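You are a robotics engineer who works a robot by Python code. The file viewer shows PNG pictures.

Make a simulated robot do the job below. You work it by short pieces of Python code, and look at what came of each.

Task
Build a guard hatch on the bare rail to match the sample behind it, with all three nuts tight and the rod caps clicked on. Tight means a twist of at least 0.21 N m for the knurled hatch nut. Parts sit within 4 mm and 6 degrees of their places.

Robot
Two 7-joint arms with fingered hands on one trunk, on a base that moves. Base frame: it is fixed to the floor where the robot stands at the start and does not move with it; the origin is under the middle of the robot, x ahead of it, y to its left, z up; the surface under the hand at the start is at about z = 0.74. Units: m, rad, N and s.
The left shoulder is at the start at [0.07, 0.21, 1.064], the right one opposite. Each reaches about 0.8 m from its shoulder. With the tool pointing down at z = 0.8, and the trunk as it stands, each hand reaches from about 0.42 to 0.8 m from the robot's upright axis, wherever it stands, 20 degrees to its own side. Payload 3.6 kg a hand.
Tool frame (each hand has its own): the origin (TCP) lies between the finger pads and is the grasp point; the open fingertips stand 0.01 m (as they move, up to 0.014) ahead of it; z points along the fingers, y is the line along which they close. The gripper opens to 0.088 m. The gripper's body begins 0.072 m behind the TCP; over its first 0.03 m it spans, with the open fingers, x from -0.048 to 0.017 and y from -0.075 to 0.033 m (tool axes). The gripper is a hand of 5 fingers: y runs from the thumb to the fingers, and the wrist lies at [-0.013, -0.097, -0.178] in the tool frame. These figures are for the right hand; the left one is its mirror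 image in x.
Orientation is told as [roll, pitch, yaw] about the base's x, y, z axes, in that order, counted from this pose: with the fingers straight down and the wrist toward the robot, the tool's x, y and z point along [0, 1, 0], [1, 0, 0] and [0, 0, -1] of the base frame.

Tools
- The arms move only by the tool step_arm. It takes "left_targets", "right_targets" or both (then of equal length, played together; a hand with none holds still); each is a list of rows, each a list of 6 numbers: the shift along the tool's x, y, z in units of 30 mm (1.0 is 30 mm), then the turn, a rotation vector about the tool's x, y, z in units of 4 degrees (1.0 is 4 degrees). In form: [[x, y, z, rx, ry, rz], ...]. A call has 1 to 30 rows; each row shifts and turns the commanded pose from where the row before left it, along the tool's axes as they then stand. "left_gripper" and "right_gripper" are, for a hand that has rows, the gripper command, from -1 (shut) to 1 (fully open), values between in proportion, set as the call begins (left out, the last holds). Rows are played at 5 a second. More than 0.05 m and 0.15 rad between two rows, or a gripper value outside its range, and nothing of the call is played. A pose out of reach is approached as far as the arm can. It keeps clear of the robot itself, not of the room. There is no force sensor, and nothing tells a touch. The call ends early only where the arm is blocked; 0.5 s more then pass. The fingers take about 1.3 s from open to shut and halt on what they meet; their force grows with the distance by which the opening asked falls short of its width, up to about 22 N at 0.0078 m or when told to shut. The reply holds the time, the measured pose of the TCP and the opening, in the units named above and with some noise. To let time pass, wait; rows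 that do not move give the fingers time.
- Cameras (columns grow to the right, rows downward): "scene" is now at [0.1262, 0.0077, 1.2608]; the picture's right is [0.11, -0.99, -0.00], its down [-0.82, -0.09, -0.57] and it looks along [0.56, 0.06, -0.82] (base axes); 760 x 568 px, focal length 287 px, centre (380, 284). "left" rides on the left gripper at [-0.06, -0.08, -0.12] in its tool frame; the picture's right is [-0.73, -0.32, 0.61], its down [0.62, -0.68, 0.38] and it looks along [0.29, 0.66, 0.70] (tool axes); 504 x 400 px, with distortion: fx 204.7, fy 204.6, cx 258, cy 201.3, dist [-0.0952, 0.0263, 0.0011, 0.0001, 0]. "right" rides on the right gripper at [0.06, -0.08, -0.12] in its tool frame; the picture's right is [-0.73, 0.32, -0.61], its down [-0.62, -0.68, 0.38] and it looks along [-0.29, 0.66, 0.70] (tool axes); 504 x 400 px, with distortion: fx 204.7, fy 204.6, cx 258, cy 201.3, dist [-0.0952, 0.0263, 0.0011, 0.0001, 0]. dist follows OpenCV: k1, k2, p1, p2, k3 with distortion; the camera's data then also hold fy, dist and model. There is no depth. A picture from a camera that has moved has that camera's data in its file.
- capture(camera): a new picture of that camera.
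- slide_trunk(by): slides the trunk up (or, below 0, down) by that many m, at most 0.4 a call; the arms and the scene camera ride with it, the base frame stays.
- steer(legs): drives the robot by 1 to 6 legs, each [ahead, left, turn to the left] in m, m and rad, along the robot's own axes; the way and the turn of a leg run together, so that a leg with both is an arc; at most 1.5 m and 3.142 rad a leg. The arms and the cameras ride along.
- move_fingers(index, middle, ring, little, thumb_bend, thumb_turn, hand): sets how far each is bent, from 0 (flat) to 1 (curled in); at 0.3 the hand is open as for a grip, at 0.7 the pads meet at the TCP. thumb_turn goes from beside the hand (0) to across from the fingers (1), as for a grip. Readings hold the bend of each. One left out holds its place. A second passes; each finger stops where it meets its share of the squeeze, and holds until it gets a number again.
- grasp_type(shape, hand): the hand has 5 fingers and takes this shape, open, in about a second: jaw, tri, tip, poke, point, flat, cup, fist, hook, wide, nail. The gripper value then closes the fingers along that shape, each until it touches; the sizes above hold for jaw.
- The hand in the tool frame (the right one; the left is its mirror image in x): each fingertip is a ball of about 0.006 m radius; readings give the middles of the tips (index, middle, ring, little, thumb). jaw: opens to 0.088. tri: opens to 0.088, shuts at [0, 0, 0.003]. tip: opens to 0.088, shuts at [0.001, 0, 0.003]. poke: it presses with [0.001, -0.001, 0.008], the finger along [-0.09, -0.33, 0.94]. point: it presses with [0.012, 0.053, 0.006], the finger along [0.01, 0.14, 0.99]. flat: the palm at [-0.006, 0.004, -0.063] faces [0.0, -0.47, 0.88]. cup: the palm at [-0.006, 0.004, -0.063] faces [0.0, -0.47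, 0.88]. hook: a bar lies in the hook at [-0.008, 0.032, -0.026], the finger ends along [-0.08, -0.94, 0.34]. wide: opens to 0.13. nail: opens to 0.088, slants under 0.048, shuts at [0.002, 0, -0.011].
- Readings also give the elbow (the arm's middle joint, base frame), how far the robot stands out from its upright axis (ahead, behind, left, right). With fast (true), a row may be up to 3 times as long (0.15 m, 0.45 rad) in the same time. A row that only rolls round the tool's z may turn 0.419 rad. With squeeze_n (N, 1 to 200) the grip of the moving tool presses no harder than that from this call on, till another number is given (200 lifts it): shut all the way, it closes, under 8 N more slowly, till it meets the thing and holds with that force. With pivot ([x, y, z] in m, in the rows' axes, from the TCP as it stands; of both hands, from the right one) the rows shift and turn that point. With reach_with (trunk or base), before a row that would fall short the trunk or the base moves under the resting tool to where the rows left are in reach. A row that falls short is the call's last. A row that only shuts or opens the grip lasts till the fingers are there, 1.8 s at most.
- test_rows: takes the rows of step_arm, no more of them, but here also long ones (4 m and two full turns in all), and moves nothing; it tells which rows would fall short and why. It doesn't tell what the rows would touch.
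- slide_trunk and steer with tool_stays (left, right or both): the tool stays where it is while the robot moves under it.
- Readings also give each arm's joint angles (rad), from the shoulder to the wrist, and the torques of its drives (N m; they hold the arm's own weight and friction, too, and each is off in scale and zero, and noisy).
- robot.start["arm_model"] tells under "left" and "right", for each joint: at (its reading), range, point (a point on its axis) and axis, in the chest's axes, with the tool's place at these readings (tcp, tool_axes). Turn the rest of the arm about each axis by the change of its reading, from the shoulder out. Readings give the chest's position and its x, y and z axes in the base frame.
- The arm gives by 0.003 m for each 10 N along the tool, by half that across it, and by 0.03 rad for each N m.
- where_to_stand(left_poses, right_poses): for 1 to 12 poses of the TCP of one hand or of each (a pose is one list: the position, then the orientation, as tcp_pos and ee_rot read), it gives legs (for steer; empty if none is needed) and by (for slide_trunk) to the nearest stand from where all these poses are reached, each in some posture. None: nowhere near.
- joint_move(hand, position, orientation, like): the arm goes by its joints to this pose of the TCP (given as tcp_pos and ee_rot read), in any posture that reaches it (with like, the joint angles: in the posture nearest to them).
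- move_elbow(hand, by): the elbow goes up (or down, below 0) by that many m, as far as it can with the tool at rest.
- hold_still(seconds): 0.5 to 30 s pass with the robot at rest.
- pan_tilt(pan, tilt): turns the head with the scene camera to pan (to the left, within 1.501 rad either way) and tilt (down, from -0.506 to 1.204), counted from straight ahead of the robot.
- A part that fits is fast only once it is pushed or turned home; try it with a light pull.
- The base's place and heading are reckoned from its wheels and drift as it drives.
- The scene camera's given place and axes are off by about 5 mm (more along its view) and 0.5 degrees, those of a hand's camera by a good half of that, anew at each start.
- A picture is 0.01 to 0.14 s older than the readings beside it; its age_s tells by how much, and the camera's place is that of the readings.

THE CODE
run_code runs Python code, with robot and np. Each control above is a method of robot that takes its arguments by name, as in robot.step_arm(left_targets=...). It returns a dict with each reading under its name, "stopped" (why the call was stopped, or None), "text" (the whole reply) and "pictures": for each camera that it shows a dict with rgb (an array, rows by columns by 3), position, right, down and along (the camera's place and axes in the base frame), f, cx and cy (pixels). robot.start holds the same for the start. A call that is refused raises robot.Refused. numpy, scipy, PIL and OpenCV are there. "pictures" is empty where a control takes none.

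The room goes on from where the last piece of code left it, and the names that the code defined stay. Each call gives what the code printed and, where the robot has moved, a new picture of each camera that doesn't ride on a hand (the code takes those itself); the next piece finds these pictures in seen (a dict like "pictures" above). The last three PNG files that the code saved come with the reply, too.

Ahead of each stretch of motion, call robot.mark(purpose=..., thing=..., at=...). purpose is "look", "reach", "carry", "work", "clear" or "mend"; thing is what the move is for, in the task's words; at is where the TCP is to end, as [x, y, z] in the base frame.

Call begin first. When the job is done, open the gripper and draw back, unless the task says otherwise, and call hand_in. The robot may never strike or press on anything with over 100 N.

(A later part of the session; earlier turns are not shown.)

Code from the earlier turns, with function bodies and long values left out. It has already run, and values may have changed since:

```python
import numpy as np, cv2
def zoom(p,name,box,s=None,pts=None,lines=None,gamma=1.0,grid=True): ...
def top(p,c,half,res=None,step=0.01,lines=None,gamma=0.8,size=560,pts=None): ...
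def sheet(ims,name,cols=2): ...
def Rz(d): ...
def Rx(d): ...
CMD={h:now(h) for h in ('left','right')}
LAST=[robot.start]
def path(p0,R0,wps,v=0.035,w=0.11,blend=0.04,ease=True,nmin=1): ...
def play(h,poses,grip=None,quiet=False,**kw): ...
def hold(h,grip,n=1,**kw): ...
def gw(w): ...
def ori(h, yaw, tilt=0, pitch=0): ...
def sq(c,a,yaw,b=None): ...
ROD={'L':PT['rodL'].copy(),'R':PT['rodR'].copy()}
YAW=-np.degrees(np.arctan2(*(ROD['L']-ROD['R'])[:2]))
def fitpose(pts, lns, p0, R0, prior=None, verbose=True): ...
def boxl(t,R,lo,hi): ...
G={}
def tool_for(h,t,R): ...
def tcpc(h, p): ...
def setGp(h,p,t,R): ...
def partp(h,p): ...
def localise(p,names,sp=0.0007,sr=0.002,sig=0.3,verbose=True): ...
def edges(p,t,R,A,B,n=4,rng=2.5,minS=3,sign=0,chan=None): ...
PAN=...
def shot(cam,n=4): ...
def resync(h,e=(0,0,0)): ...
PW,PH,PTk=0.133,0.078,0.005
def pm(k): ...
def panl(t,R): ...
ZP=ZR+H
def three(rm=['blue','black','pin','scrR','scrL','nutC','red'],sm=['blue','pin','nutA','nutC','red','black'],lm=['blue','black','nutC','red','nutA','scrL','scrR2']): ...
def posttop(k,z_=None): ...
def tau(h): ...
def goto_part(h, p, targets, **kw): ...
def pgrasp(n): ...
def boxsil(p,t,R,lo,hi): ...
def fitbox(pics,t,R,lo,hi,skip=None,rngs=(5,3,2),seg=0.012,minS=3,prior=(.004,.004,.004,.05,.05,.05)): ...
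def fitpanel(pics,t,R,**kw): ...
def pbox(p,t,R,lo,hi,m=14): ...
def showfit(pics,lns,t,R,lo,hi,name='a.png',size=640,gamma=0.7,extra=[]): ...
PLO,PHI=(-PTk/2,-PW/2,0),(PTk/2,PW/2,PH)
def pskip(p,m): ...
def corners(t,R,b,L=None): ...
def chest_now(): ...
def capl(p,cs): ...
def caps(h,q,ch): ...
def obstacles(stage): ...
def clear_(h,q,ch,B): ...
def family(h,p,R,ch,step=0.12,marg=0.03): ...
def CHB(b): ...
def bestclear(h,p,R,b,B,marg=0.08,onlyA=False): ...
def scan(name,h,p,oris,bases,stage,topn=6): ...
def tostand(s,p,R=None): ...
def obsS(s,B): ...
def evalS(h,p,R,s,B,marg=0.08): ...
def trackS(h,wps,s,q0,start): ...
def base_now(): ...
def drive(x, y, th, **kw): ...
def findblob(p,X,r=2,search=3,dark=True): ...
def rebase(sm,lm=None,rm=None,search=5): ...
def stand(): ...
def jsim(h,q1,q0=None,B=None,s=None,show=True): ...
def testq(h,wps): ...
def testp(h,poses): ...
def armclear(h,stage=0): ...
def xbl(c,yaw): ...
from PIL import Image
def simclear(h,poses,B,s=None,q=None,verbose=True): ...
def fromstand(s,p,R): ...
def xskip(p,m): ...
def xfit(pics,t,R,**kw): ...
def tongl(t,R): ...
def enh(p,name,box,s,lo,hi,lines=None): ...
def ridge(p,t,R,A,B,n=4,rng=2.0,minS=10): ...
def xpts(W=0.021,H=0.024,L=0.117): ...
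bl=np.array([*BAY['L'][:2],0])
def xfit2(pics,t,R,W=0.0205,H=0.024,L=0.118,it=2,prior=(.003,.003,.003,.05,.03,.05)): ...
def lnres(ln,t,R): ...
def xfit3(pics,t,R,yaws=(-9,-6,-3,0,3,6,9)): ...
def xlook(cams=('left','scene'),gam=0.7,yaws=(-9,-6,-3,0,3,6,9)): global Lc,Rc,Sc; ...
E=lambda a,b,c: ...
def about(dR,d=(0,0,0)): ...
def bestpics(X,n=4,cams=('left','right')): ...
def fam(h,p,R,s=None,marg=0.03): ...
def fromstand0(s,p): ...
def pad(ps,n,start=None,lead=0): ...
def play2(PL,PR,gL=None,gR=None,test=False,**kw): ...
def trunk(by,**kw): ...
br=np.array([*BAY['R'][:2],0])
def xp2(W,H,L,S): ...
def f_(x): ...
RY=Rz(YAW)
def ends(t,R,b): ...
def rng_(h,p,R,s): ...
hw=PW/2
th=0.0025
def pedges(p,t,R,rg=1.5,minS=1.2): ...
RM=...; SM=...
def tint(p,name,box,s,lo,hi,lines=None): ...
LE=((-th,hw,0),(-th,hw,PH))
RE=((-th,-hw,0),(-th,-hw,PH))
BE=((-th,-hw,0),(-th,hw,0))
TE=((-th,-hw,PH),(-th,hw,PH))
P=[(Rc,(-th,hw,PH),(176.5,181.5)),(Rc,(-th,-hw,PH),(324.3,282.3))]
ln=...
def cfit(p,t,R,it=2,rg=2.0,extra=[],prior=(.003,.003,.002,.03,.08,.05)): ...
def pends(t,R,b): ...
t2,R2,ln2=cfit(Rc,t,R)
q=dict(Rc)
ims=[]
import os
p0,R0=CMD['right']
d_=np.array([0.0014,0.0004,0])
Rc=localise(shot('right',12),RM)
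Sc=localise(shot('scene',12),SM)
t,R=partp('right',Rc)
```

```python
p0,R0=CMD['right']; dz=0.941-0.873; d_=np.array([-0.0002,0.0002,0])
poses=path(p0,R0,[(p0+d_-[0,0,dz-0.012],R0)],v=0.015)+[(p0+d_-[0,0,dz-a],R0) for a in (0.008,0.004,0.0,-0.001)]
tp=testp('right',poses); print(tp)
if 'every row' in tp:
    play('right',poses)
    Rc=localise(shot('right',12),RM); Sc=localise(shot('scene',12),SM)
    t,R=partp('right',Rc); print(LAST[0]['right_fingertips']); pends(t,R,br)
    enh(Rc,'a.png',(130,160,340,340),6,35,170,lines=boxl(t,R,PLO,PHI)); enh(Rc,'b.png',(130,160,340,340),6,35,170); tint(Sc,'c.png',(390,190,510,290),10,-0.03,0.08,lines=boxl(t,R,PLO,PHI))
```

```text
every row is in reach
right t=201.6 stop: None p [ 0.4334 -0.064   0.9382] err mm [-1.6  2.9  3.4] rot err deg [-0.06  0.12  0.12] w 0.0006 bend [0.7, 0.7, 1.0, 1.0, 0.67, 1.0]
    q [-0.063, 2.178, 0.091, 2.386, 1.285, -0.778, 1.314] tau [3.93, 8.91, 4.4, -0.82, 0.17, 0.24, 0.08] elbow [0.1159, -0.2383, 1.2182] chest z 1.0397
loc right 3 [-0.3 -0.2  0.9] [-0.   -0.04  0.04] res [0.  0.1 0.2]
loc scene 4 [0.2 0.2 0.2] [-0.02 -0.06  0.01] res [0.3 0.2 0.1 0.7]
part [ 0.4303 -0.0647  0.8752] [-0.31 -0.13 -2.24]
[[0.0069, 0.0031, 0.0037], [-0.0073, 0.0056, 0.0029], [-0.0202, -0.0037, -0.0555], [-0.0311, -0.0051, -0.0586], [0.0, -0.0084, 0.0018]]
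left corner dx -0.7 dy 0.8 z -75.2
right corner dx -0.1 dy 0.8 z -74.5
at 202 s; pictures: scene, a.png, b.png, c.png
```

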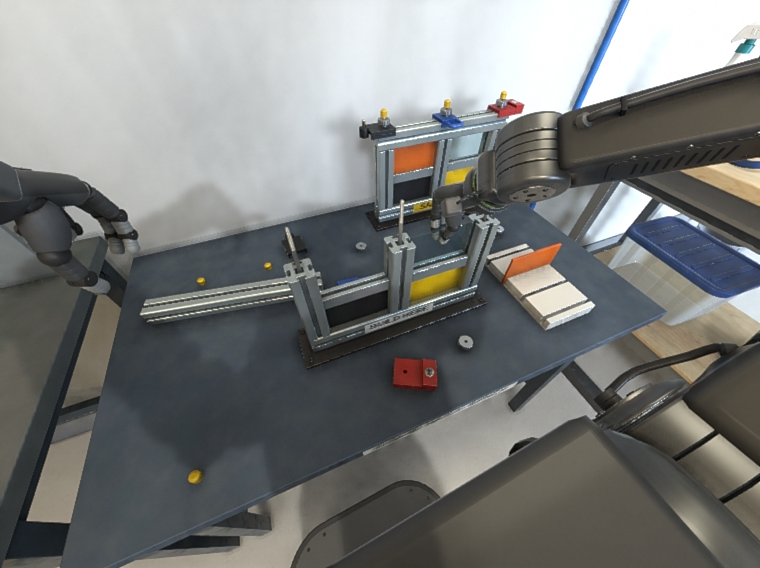

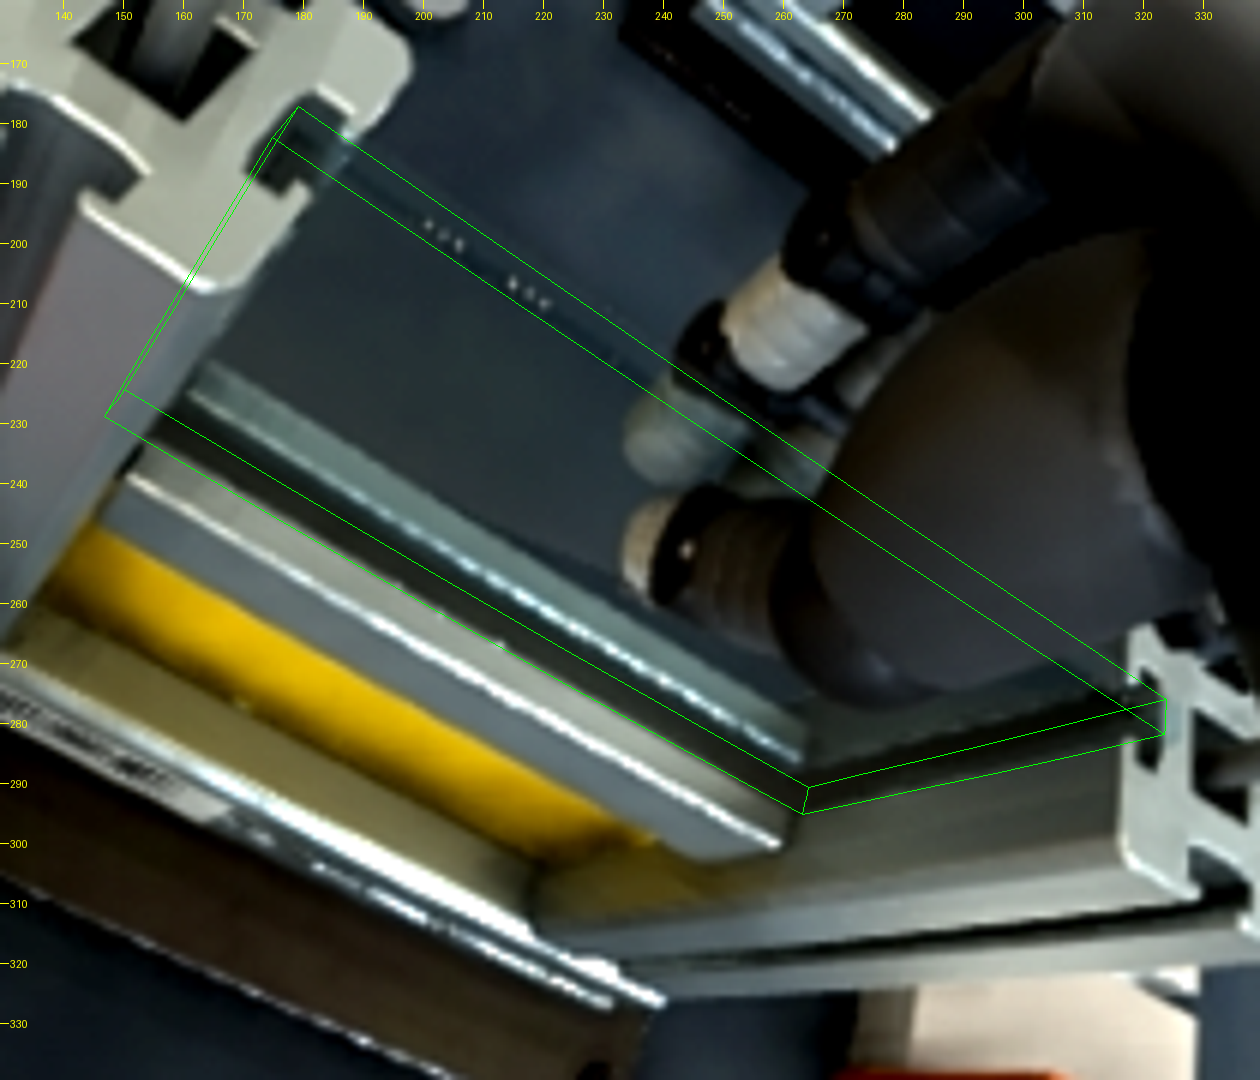

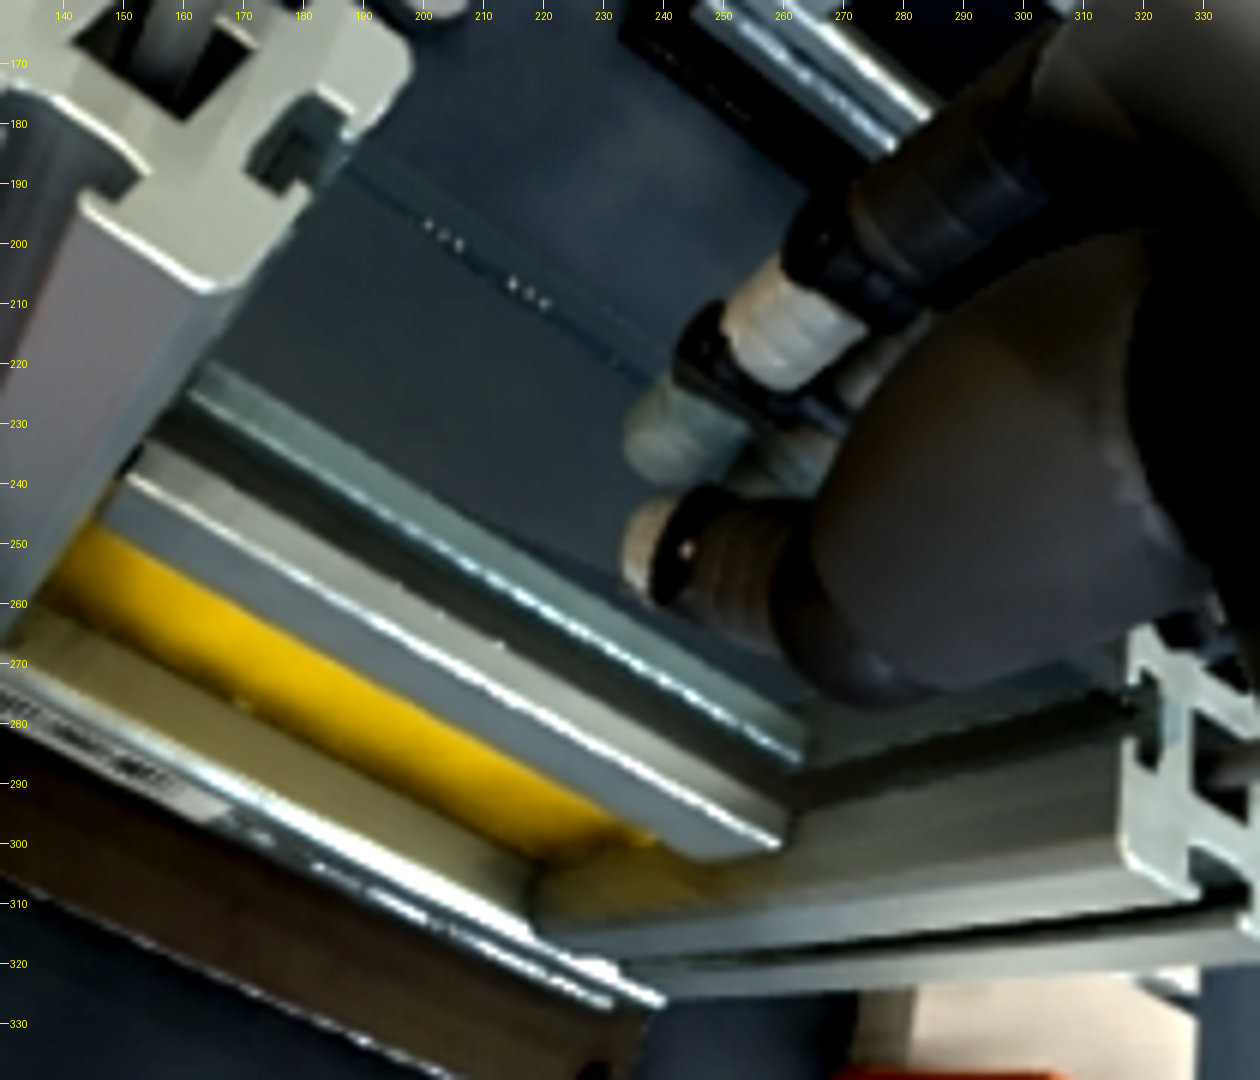

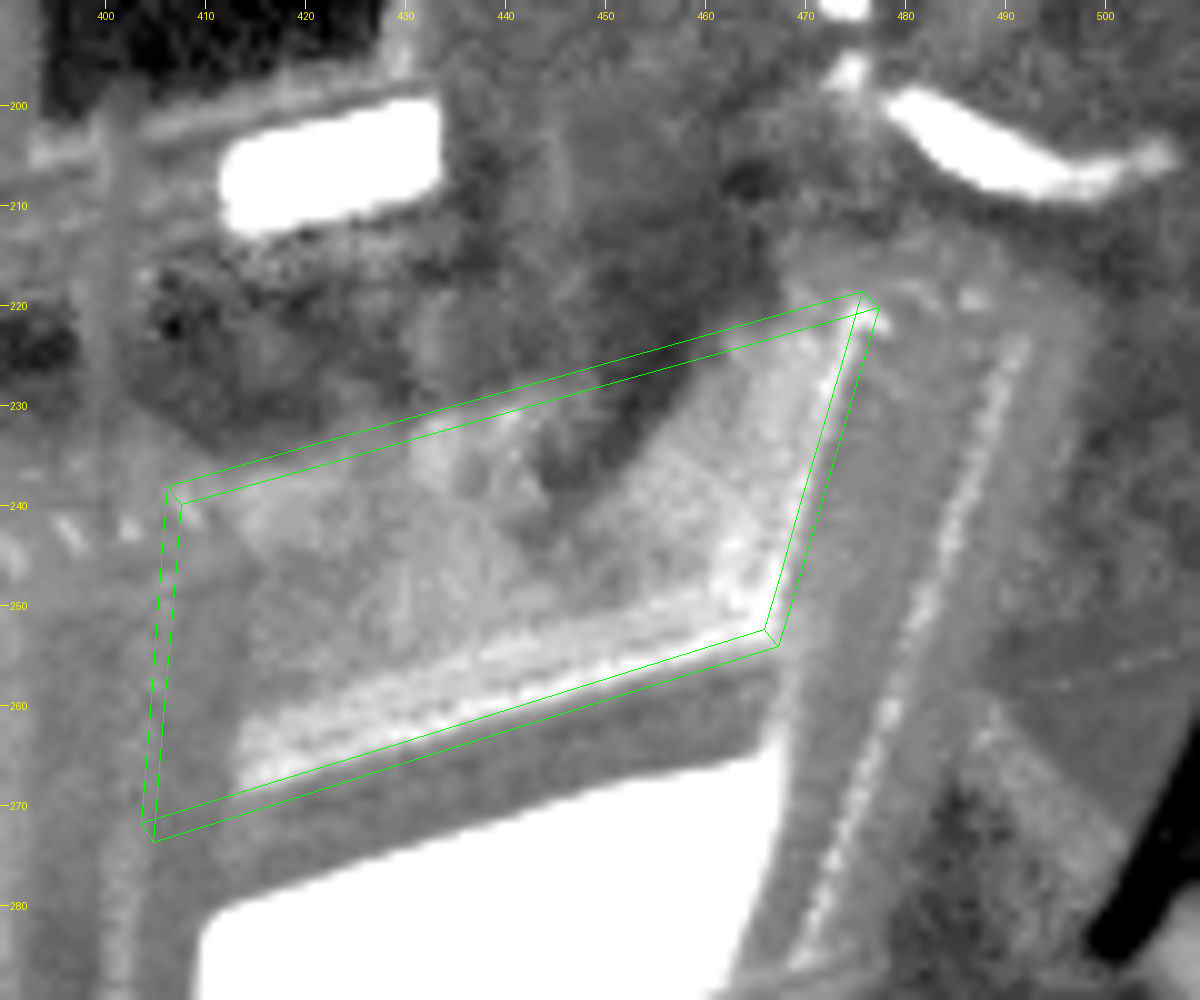

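```python
Rp=ori('right',YAW,8,0)
gO=PAN['orange']+[0.0022,0.001,-0.015]
robot.mark(purpose='reach',thing='orange panel',at=[float(a) for a in gO])
p0,R0=CMD['right']; pu=p0+[0,0,0.003]; e_=np.array([-0.0012,0.003,-0.001])
poses=[(pu,R0),(pu,R0)]+path(pu,R0,[(pu+[0,0,0.125],R0),(np.array([0.415,-0.24,1.06]),Rp),(gO-e_+[0,0,0.1],Rp),(gO-e_,Rp)],v=0.04,blend=0.03)
q=simclear('right',poses,obstacles(1)[:7]); tp=testp('right',poses); print(len(poses),tp)
if 'every row' in tp:
    play('right',poses,gw(0.030))
    Rc=localise(shot('right',6),['nutC','scrR','scrR2','nutB']); Sc=localise(shot('scene',12),SM)
    tO=PAN['orange']-[0,0,PH]; print(tcpc('right',Rc)[0]-gO)
    enh(Rc,'a.png',(130,160,340,340),5,0,255,lines=boxl(tO,RY,PLO,PHI))
    tint(Sc,'c.png',(390,200,510,290),10,-0.03,0.08,lines=boxl(br+[0,0,0.874],RY,PLO,PHI))
```

```text
[(0, 0.14, 25, 'palm/rodR'), (0, 0.14, 25, 'palm/rodR'), (0, 0.16, 26, 'palm/rodR'), (0, 0.22, 41, 'palm/rodR'), (0, 0.29, 69, 'palm/rodR'), (0, 0.36, 84, 'palm/rodR'), (0, 0.31, 77, 'palm/rodR'), (0, 0.27, 79, 'palm/rodR'), (0, 0.27, 94, 'palm/rodR'), (0, 0.27, 114, 'palm/rodR'), (0, 0.34, 119, 'palm/rodR'), (0, 0.43, 121, 'palm/rodR'), (0, 0.51, 130, 'cam/rodR'), (0, 0.58, 129, 'cam/rodR'), (0, 0.65, 130, 'cam/postR'), (0, 0.68, 114, 'cam/postR'), (0, 0.71, 109, 'cam/postR'), (0, 0.73, 108, 'cam/postR')] 
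 q [ 0.66  1.83 -1.06  1.7   2.03 -0.55 -0.21]
18 every row is in reach
right t=205.7 stop: None p [ 0.4098 -0.3138  0.8109] err mm [-3.1  2.7 -0.6] rot err deg [-0.05  0.16  0.05] w 0.0281 bend [0.56, 0.56, 0.95, 0.96, 0.57, 1.0]
    q [0.764, 1.836, -1.131, 1.731, 1.967, -0.571, -0.166] tau [4.61, 12.47, 8.9, -0.49, 0.05, 0.73, 0.09] elbow [0.0479, -0.2907, 1.0863] chest z 1.0379
loc right 2 [ 0.2 -0.6 -0.5] [-0.07 -0.03  0.05] res [0.5 0.5]
loc scene 4 [0.2 0.2 0.2] [-0.02 -0.06 -0.  ] res [0.2 0.3 0.2 0.8]
[-0.0016 -0.001  -0.    ]
at 206 s; pictures: scene, a.png, c.png
```

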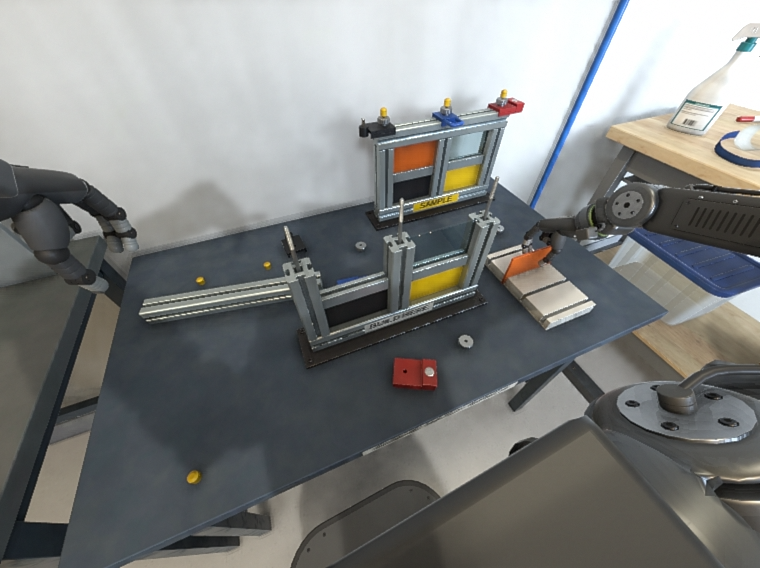

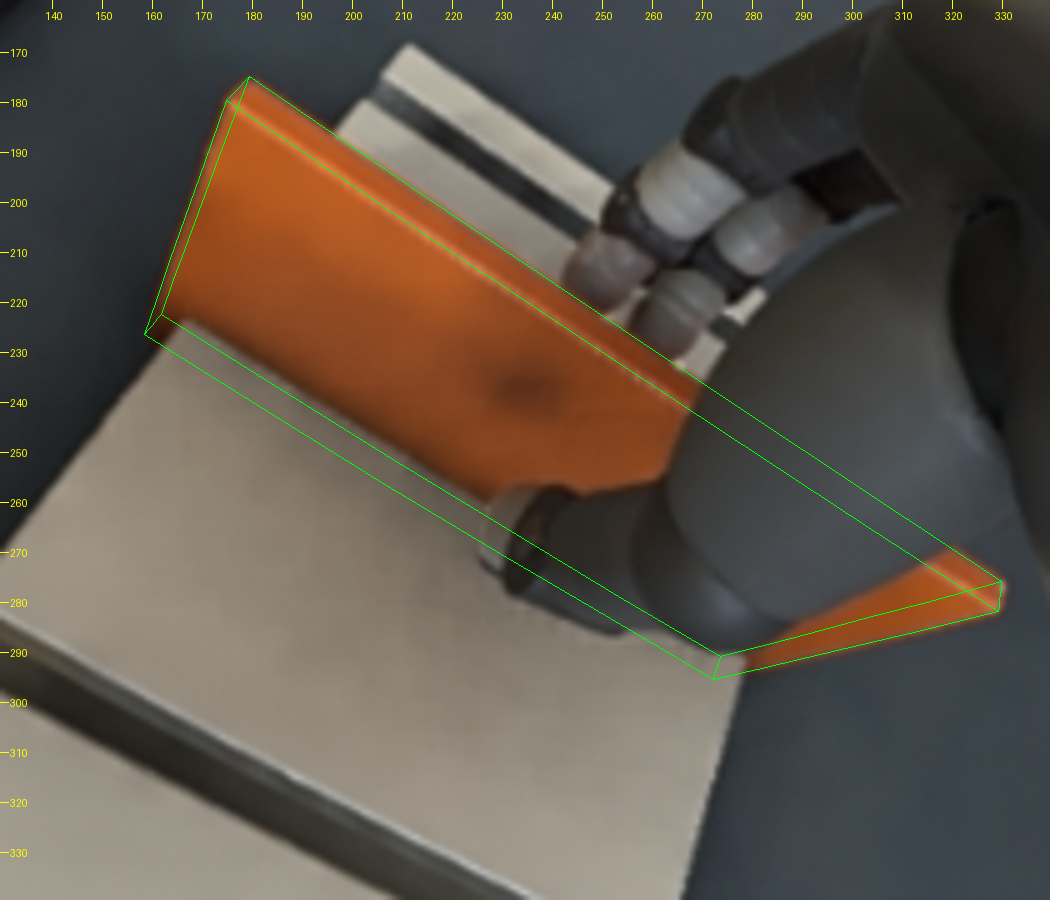

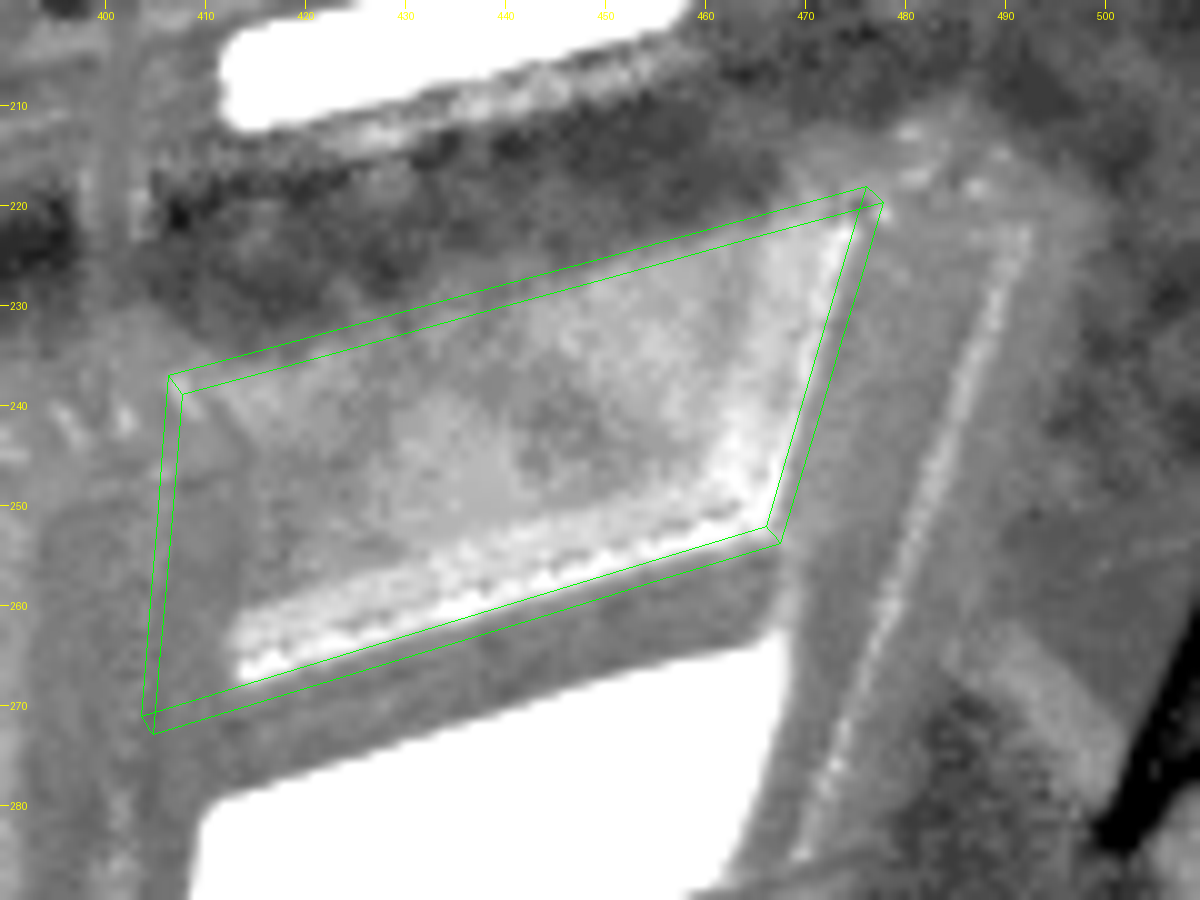

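```python
p0,R0=CMD['right']
Gp=(np.array([-0.0044+0.0,-0.0035,0.063]),Rp.T@RY@Rx(1.5)); G['right']=(Rp.T@(tO+[-0.001,0,0]-tcpc('right',Rc)[0]),Rp.T@RY@Rx(1.5))
tg=[(tO+[0,0,0.18],RY),(np.array([0.425,-0.25,1.04]),RY),(bl+[0,-0.004,1.04],RY),(bl+[0,0,ZP+0.009],RY)]
e_=np.array([-0.001,0.003,0.0])
wp=[(a-e_,b) for a,b in [tool_for('right',*a) for a in tg]]
lift=[(p0+[0,0,a],R0) for a in (0.004,0.011,0.022,0.04)]
poses=lift+path(*lift[-1],wp,v=0.04,blend=0.03)
q=simclear('right',poses,obstacles(1)[:6]); tp=testp('right',poses); print(len(poses),tp)
if 'every row' in tp:
    r=hold('right',-1,squeeze_n=11); print(r['right_fingertips'])
    robot.mark(purpose='carry',thing='orange panel',at=[0.44,0.094,0.937])
    play('right',poses)
    RM=['nutA','nutC','red','black','blue','scrL']; HOLD='right'
    Rc=localise(shot('right',6),RM); Sc=localise(shot('scene',8),SM)
    t,R=partp('right',Rc); print(LAST[0]['right_fingertips'])
    t,R,lns=fitpanel([Rc,Sc],t,R); pends(t,R,bl)
    showfit([Rc,Sc],lns,t,R,PLO,PHI,size=800,extra=[sq(np.array([*ROD[k][:2],ZP]),0.04,YAW) for k in 'LM'])
```

```text
[(0, 0.74, 108, 'cam/postR'), (0, 0.73, 108, 'cam/postR'), (0, 0.72, 110, 'cam/postR'), (0, 0.71, 113, 'cam/postR'), (0, 0.67, 119, 'cam/postR'), (0, 0.56, 132, 'cam/rodR'), (0, 0.44, 141, 'cam/rodR'), (0, 0.32, 154, 'cam/rodR'), (0, 0.23, 152, 'palm/rodR'), (0, 0.19, 151, 'palm/rodR'), (0, 0.22, 156, 'palm/rodR'), (0, 0.28, 148, 'palm/rodR'), (0, 0.35, 129, 'palm/rodR'), (0, 0.32, 119, 'palm/rodR'), (0, 0.29, 117, 'palm/rodR'), (0, 0.25, 125, 'palm/rodR'), (0, 0.21, 130, 'palm/rodM'), (0, 0.17, 119, 'palm/rodM'), (0, 0.12, 117, 'palm/rodM'), (0, 0.08, 116, 'palm/rodM'), (0, 0.1, 92, 'palm/rodM'), (0, 0.14, 65, 'palm/rodM'), (0, 0.16, 54, 'palm/rodM')] 
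 q [-0.43  2.4   0.87  2.22  1.68 -1.02  1.42]
23 every row is in reach
right t=207.6 stop: None p [ 0.4103 -0.3138  0.81  ] err mm [-2.6  2.7 -1.5] rot err deg [-0.03  0.15 -0.02] w 0.0004 bend [0.69, 0.7, 0.99, 1.0, 0.67, 1.0]
    q [0.763, 1.836, -1.129, 1.733, 1.963, -0.569, -0.161] tau [5.59, 12.42, 8.99, -0.42, 0.12, 0.58, -0.03] elbow [0.0479, -0.2907, 1.0863] chest z 1.0378
[[0.0077, 0.0041, 0.0035], [-0.0081, 0.0048, 0.0031], [-0.0206, -0.0053, -0.051], [-0.03, -0.0059, -0.0556], [-0.0002, -0.0094, 0.0014]]
right t=212.9 stop: None p [0.4392 0.0971 1.0221] err mm [-1.   4.6  0.2] rot err deg [ 0.31  0.   -0.03] w 0.0001 bend [0.7, 0.7, 1.0, 1.0, 0.68, 1.0]
    q [-0.431, 2.412, 0.876, 2.229, 1.674, -1.016, 1.452] tau [11.25, 3.2, 6.32, -2.51, -0.51, 0.38, -0.04] elbow [0.1938, -0.1741, 1.2521] chest z 1.0402
loc right 3 [ 0.2 -0.5  0.1] [-0.09 -0.01 -0.01] res [0.1 0.1 0.1]
loc scene 3 [0.1 0.3 0.3] [-0.02 -0.08 -0.01] res [0.3 0.3 1. ]
part [0.4377 0.095  0.9593] [ 0.22  0.   -2.53]
[[0.006, 0.0028, 0.0043], [-0.0081, 0.0048, 0.0031], [-0.0208, -0.0034, -0.0548], [-0.0312, -0.0052, -0.0605], [-0.001, -0.0093, 0.0028]]
pose [0.4335 0.0931 0.9587] rpy [-1.13  2.69  3.66] sd [0.2 0.2 0.3] [0.26 0.16 0.18] 
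 res [ 0.4  0.4  0.3  0.2  0.2  0.1  0.   0.  -0.1  0.   0.2  0.1  0.   0.2 -0.9 -0.2 -0.2 -0.   0.1  0.4  0.1 -0.1 -0.1 -0.  -1.1 -0.1 -0.2 -0.3 -0.3 -0.4 -0.3
 -0.2 -0.3 -0.4 -0.4 -0.4  0.1 -0.   0.9  0.7  0.7  0.8  0.6  0.7  1.4  0.2 -0.1 -0.4 -0.4 -0.5  0.4 -0.   0.   0.   0.   0.   0. ]
left corner dx -11.1 dy -1.3 z 7.4
right corner dx 3.1 dy -0.5 z 10.0
at 213 s; pictures: scene, a.png
```

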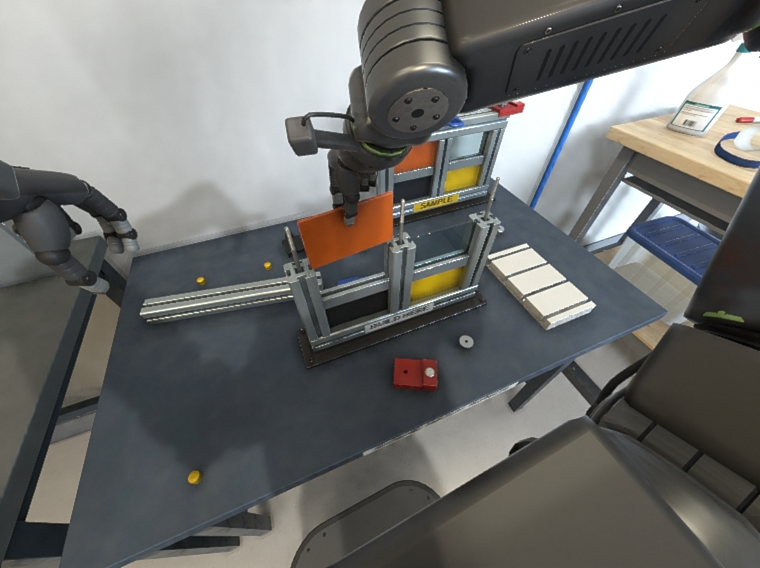

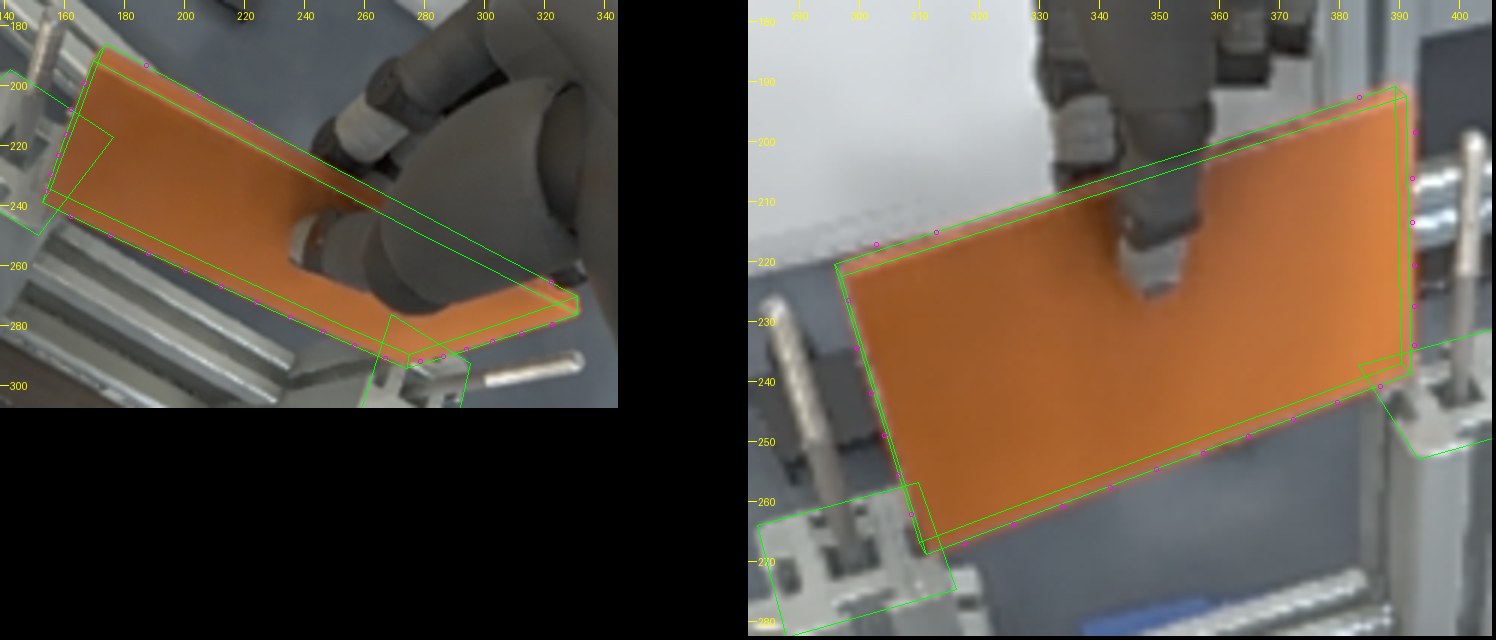

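```python
setGp('right',Rc,t,R)
goto_part('right',Rc,[(bl+[-0.0002,0.0002,ZP+0.004],RY)],v=0.005,w=0.04)
def plook(b,ks):
    global Rc,Sc
    Rc=localise(shot('right',6),RM,verbose=False); Sc=localise(shot('scene',8),SM,verbose=False)
    t,R=partp('right',Rc); print(LAST[0]['right_fingertips'])
    t,R,lns=fitpanel([Rc,Sc],t,R); pends(t,R,b)
    showfit([Rc,Sc],lns,t,R,PLO,PHI,size=800,extra=[sq(np.array([*ROD[k][:2],ZP]),0.04,YAW) for k in ks])
    ims=[]
    for k in ks:
        c,l=posttop(k)
        for p in (Sc,Rc): ims.append(top(p,c,0.03,lines=l+[sq(c+Rz(YAW)@[0,s_*0.0165,0],0.008,YAW,0.007) for s_ in (-1,1)],size=400))
    sheet(ims,'b.png',2); return t,R
t,R=plook(bl,'LM')
```

```text
right t=214.2 stop: None p [0.4407 0.0957 1.0187] err mm [-0.7  4.1  1.2] rot err deg [ 0.07  0.24 -0.13] w 0.0001 bend [0.7, 0.7, 1.0, 1.0, 0.68, 1.0]
    q [-0.471, 2.407, 0.92, 2.272, 1.566, -1.087, 1.646] tau [12.15, 3.95, 6.05, -2.34, -0.79, 0.2, 0.08] elbow [0.2022, -0.179, 1.2499] chest z 1.0402
part [0.4376 0.0933 0.955 ] [-0.24  0.19 -2.61]
[[0.006, 0.0028, 0.0043], [-0.0081, 0.0048, 0.0031], [-0.0208, -0.0034, -0.0548], [-0.0312, -0.0052, -0.0605], [-0.001, -0.0093, 0.0028]]
pose [0.4377 0.0933 0.9539] rpy [-0.43  0.43 -2.89] sd [0.2 0.2 0.3] [0.25 0.18 0.2 ] 
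 res [ 0.6  0.6  0.5  0.4  0.3  0.2  0.1  0.  -0.1 -0.   0.7  0.4  0.3  0.1 -0.7  0.3  0.1  0.3  0.6 -0.2 -0.4 -0.1 -0.3 -0.2 -0.2 -0.3 -0.3 -0.3 -0.4 -0.4 -0.2
 -0.4 -0.5 -0.5 -0.4 -0.  -0.1 -0.   0.2  0.6  0.7  0.8  0.5  0.9 -0.  -0.2 -0.5 -0.6  0.1  0.2  0.   0.  -0.   0.  -0.   0. ]
left corner dx 0.6 dy -0.6 z 3.4
right corner dx -0.3 dy -0.5 z 4.4
at 214 s; pictures: scene, a.png, b.png
```

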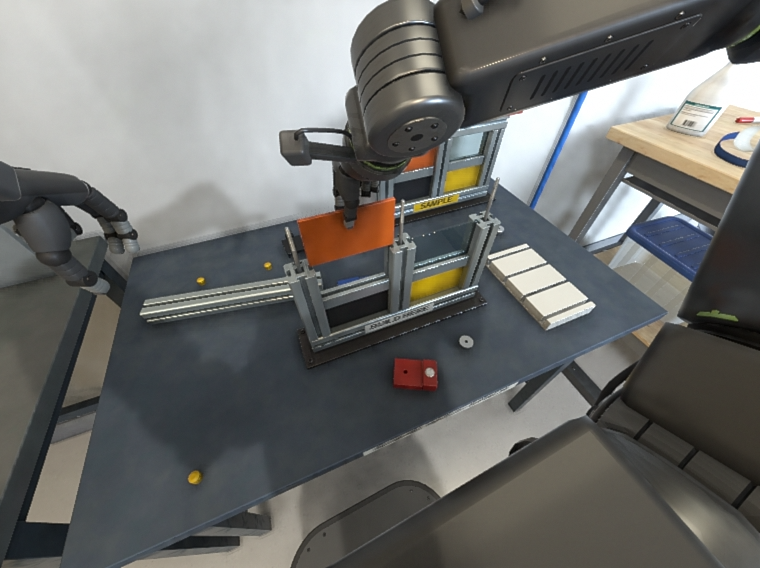

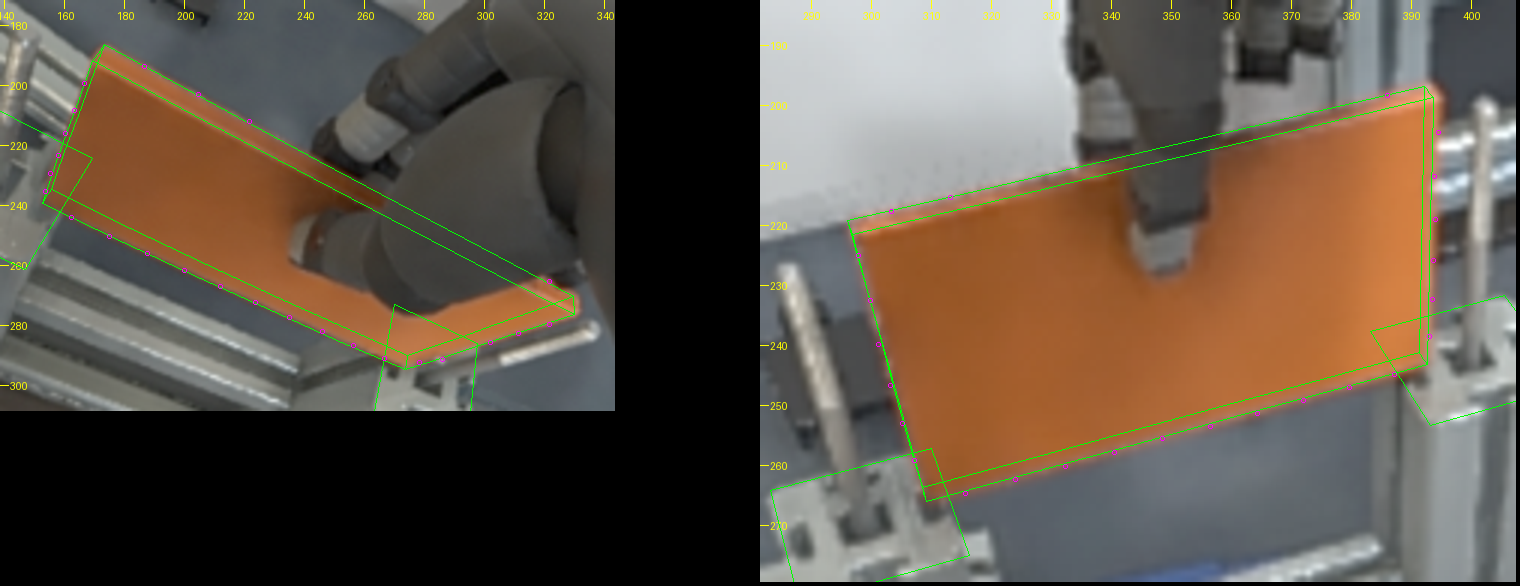

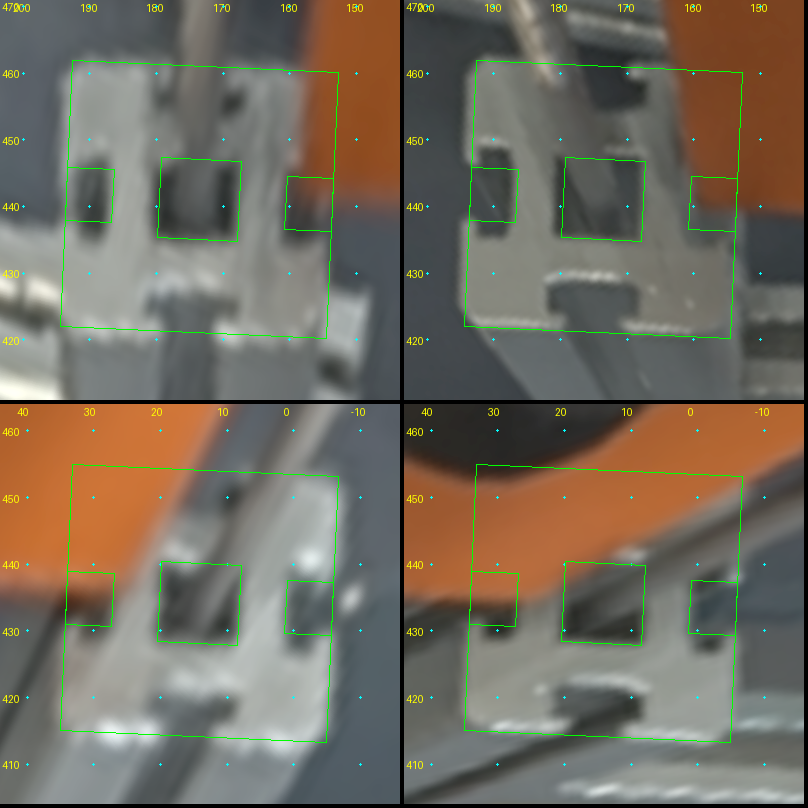

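```python
setGp('right',Rc,t,R)
p0,R0=CMD['right']; d_=np.array([-0.0001,0.0008,0]); R1=Rz(0.25)@R0
play('right',[(p0+d_+[0,0,a],R1) for a in (-0.001,-0.003,-0.006,-0.010,-0.014)])
t,R=plook(bl,'LM')
```

```text
right t=215.7 stop: None p [0.4408 0.095  1.0044] err mm [-0.5  2.6  0.9] rot err deg [0.19 0.14 0.08] w 0.0001 bend [0.7, 0.7, 1.0, 1.0, 0.68, 1.0]
    q [-0.49, 2.407, 0.901, 2.299, 1.517, -1.065, 1.679] tau [11.35, 2.99, 6.23, -2.06, -0.68, 0.09, 0.07] elbow [0.2071, -0.1798, 1.2424] chest z 1.0402
part [0.4373 0.0931 0.9395] [-0.27  0.42 -2.37]
[[0.006, 0.0028, 0.0043], [-0.0081, 0.0048, 0.0031], [-0.0208, -0.0034, -0.0548], [-0.0312, -0.0052, -0.0605], [-0.001, -0.0093, 0.0028]]
pose [0.4374 0.0936 0.94  ] rpy [-0.06  0.2  -2.63] sd [0.2 0.2 0.3] [0.26 0.18 0.2 ] 
 res [ 0.6  0.5  0.4  0.4  0.2  0.1  0.1 -0.  -0.1  0.   0.6  0.1  0.1 -0.1  1.4 -0.5 -0.2  0.2  0.5 -0.2 -0.5 -0.1  0.2  0.1  0.1 -0.  -0.1 -0.3 -0.3 -0.3 -0.3
 -0.4 -0.4 -0.4 -0.2 -0.4  0.2  0.2  0.7  0.1  0.6  0.6  0.6  0.3 -1.2  0.  -0.3 -0.5 -0.6 -0.4  0.  -0.  -0.  -0.   0.   0. ]
left corner dx -0.0 dy -0.3 z -10.0
right corner dx -0.4 dy -0.3 z -9.9
at 216 s; pictures: scene, a.png, b.png
```

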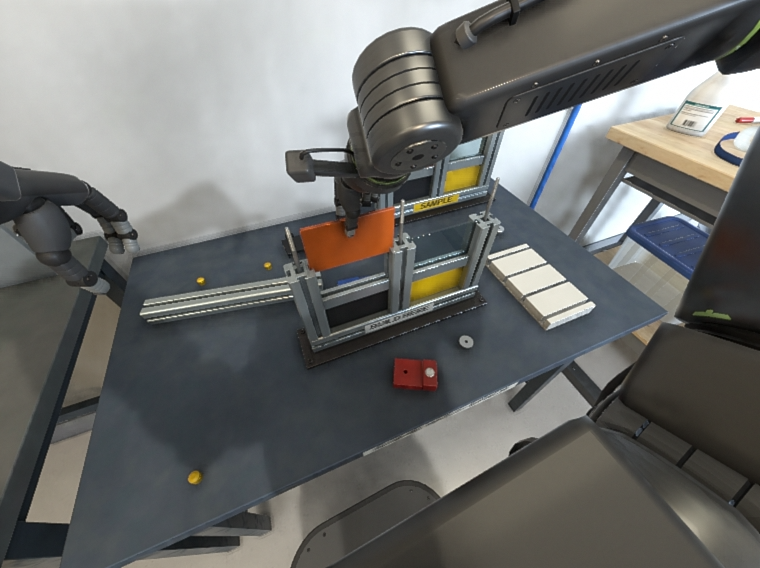

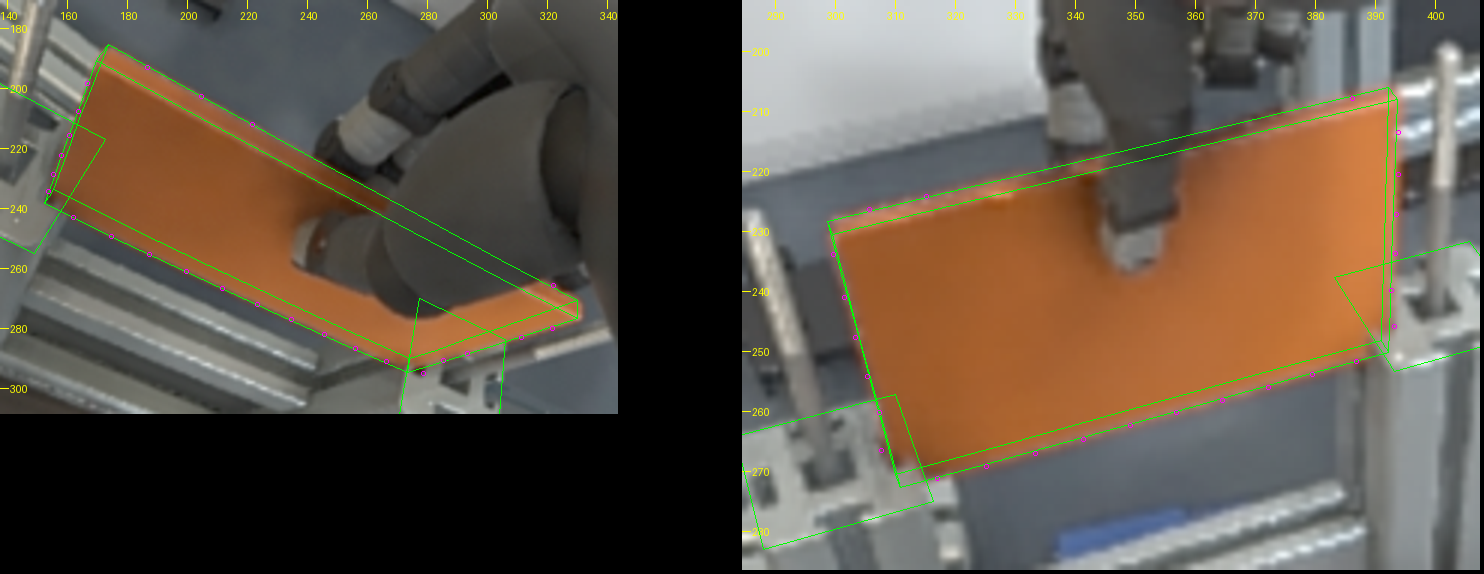

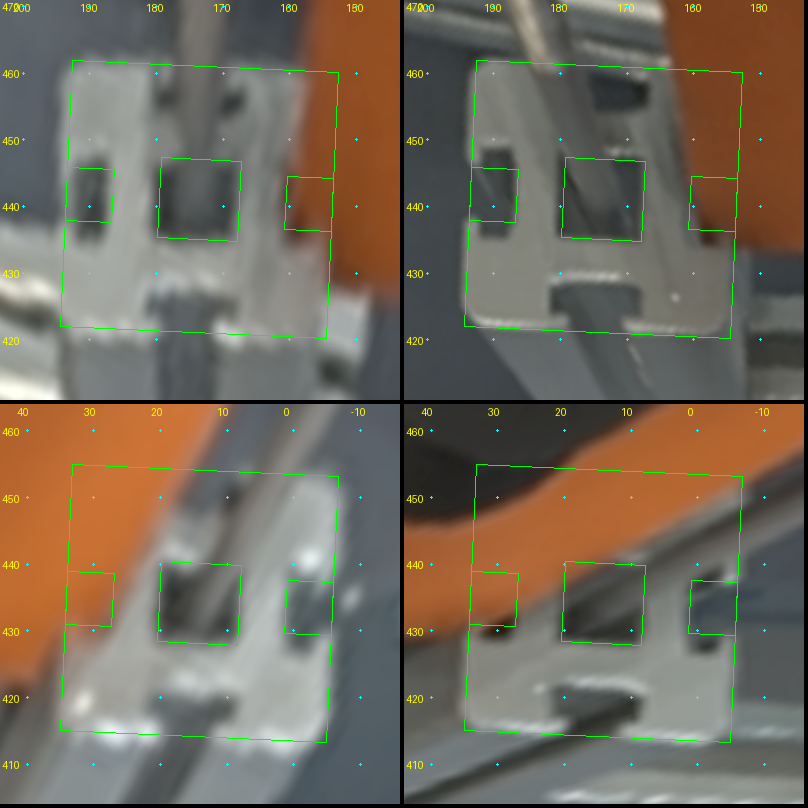

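```python
p0,R0=CMD['right']; dz=0.940-0.8735; d_=np.array([0.0002,-0.0005,0])
poses=path(p0,R0,[(p0+d_-[0,0,dz-0.012],R0)],v=0.015)+[(p0+d_-[0,0,dz-a],R0) for a in (0.008,0.004,0.001,-0.0005)]
tp=testp('right',poses); print(tp)
if 'every row' in tp:
    play('right',poses)
    Rc=localise(shot('right',6),RM); Sc=localise(shot('scene',8),SM)
    t,R=partp('right',Rc); print(LAST[0]['right_fingertips']); pends(t,R,bl)
    zoom(Rc,'a.png',(130,160,350,340),5,gamma=0.7,lines=boxl(t,R,PLO,PHI))
    zoom(Sc,'b.png',(280,200,420,340),7,gamma=0.7,lines=boxl(t,R,PLO,PHI))
```

```text
every row is in reach
right t=217.8 stop: None p [0.4404 0.0956 0.9381] err mm [-1.1  3.7  1.6] rot err deg [0.12 0.11 0.12] w 0.0001 bend [0.7, 0.7, 1.0, 1.0, 0.68, 1.0]
    q [-0.665, 2.407, 0.869, 2.384, 1.246, -1.061, 1.874] tau [9.81, 3.84, 4.81, -1.23, -0.15, 0.04, -0.03] elbow [0.2394, -0.1756, 1.2186] chest z 1.0398
loc right 3 [-0.6 -0.4  0.4] [-0.04  0.01 -0.1 ] res [1.3 0.5 0. ]
loc scene 3 [0.1 0.3 0.3] [-0.03 -0.09 -0.  ] res [0.3 0.3 1.1]
part [0.4366 0.0934 0.8736] [-0.33  0.36 -2.46]
[[0.0067, 0.0031, 0.0043], [-0.0081, 0.0048, 0.0031], [-0.0208, -0.0034, -0.0548], [-0.0312, -0.0052, -0.0605], [-0.001, -0.0093, 0.0028]]
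left corner dx -1.0 dy -0.5 z -76.8
right corner dx -0.9 dy -0.5 z -76.0
at 218 s; pictures: scene, a.png, b.png
```

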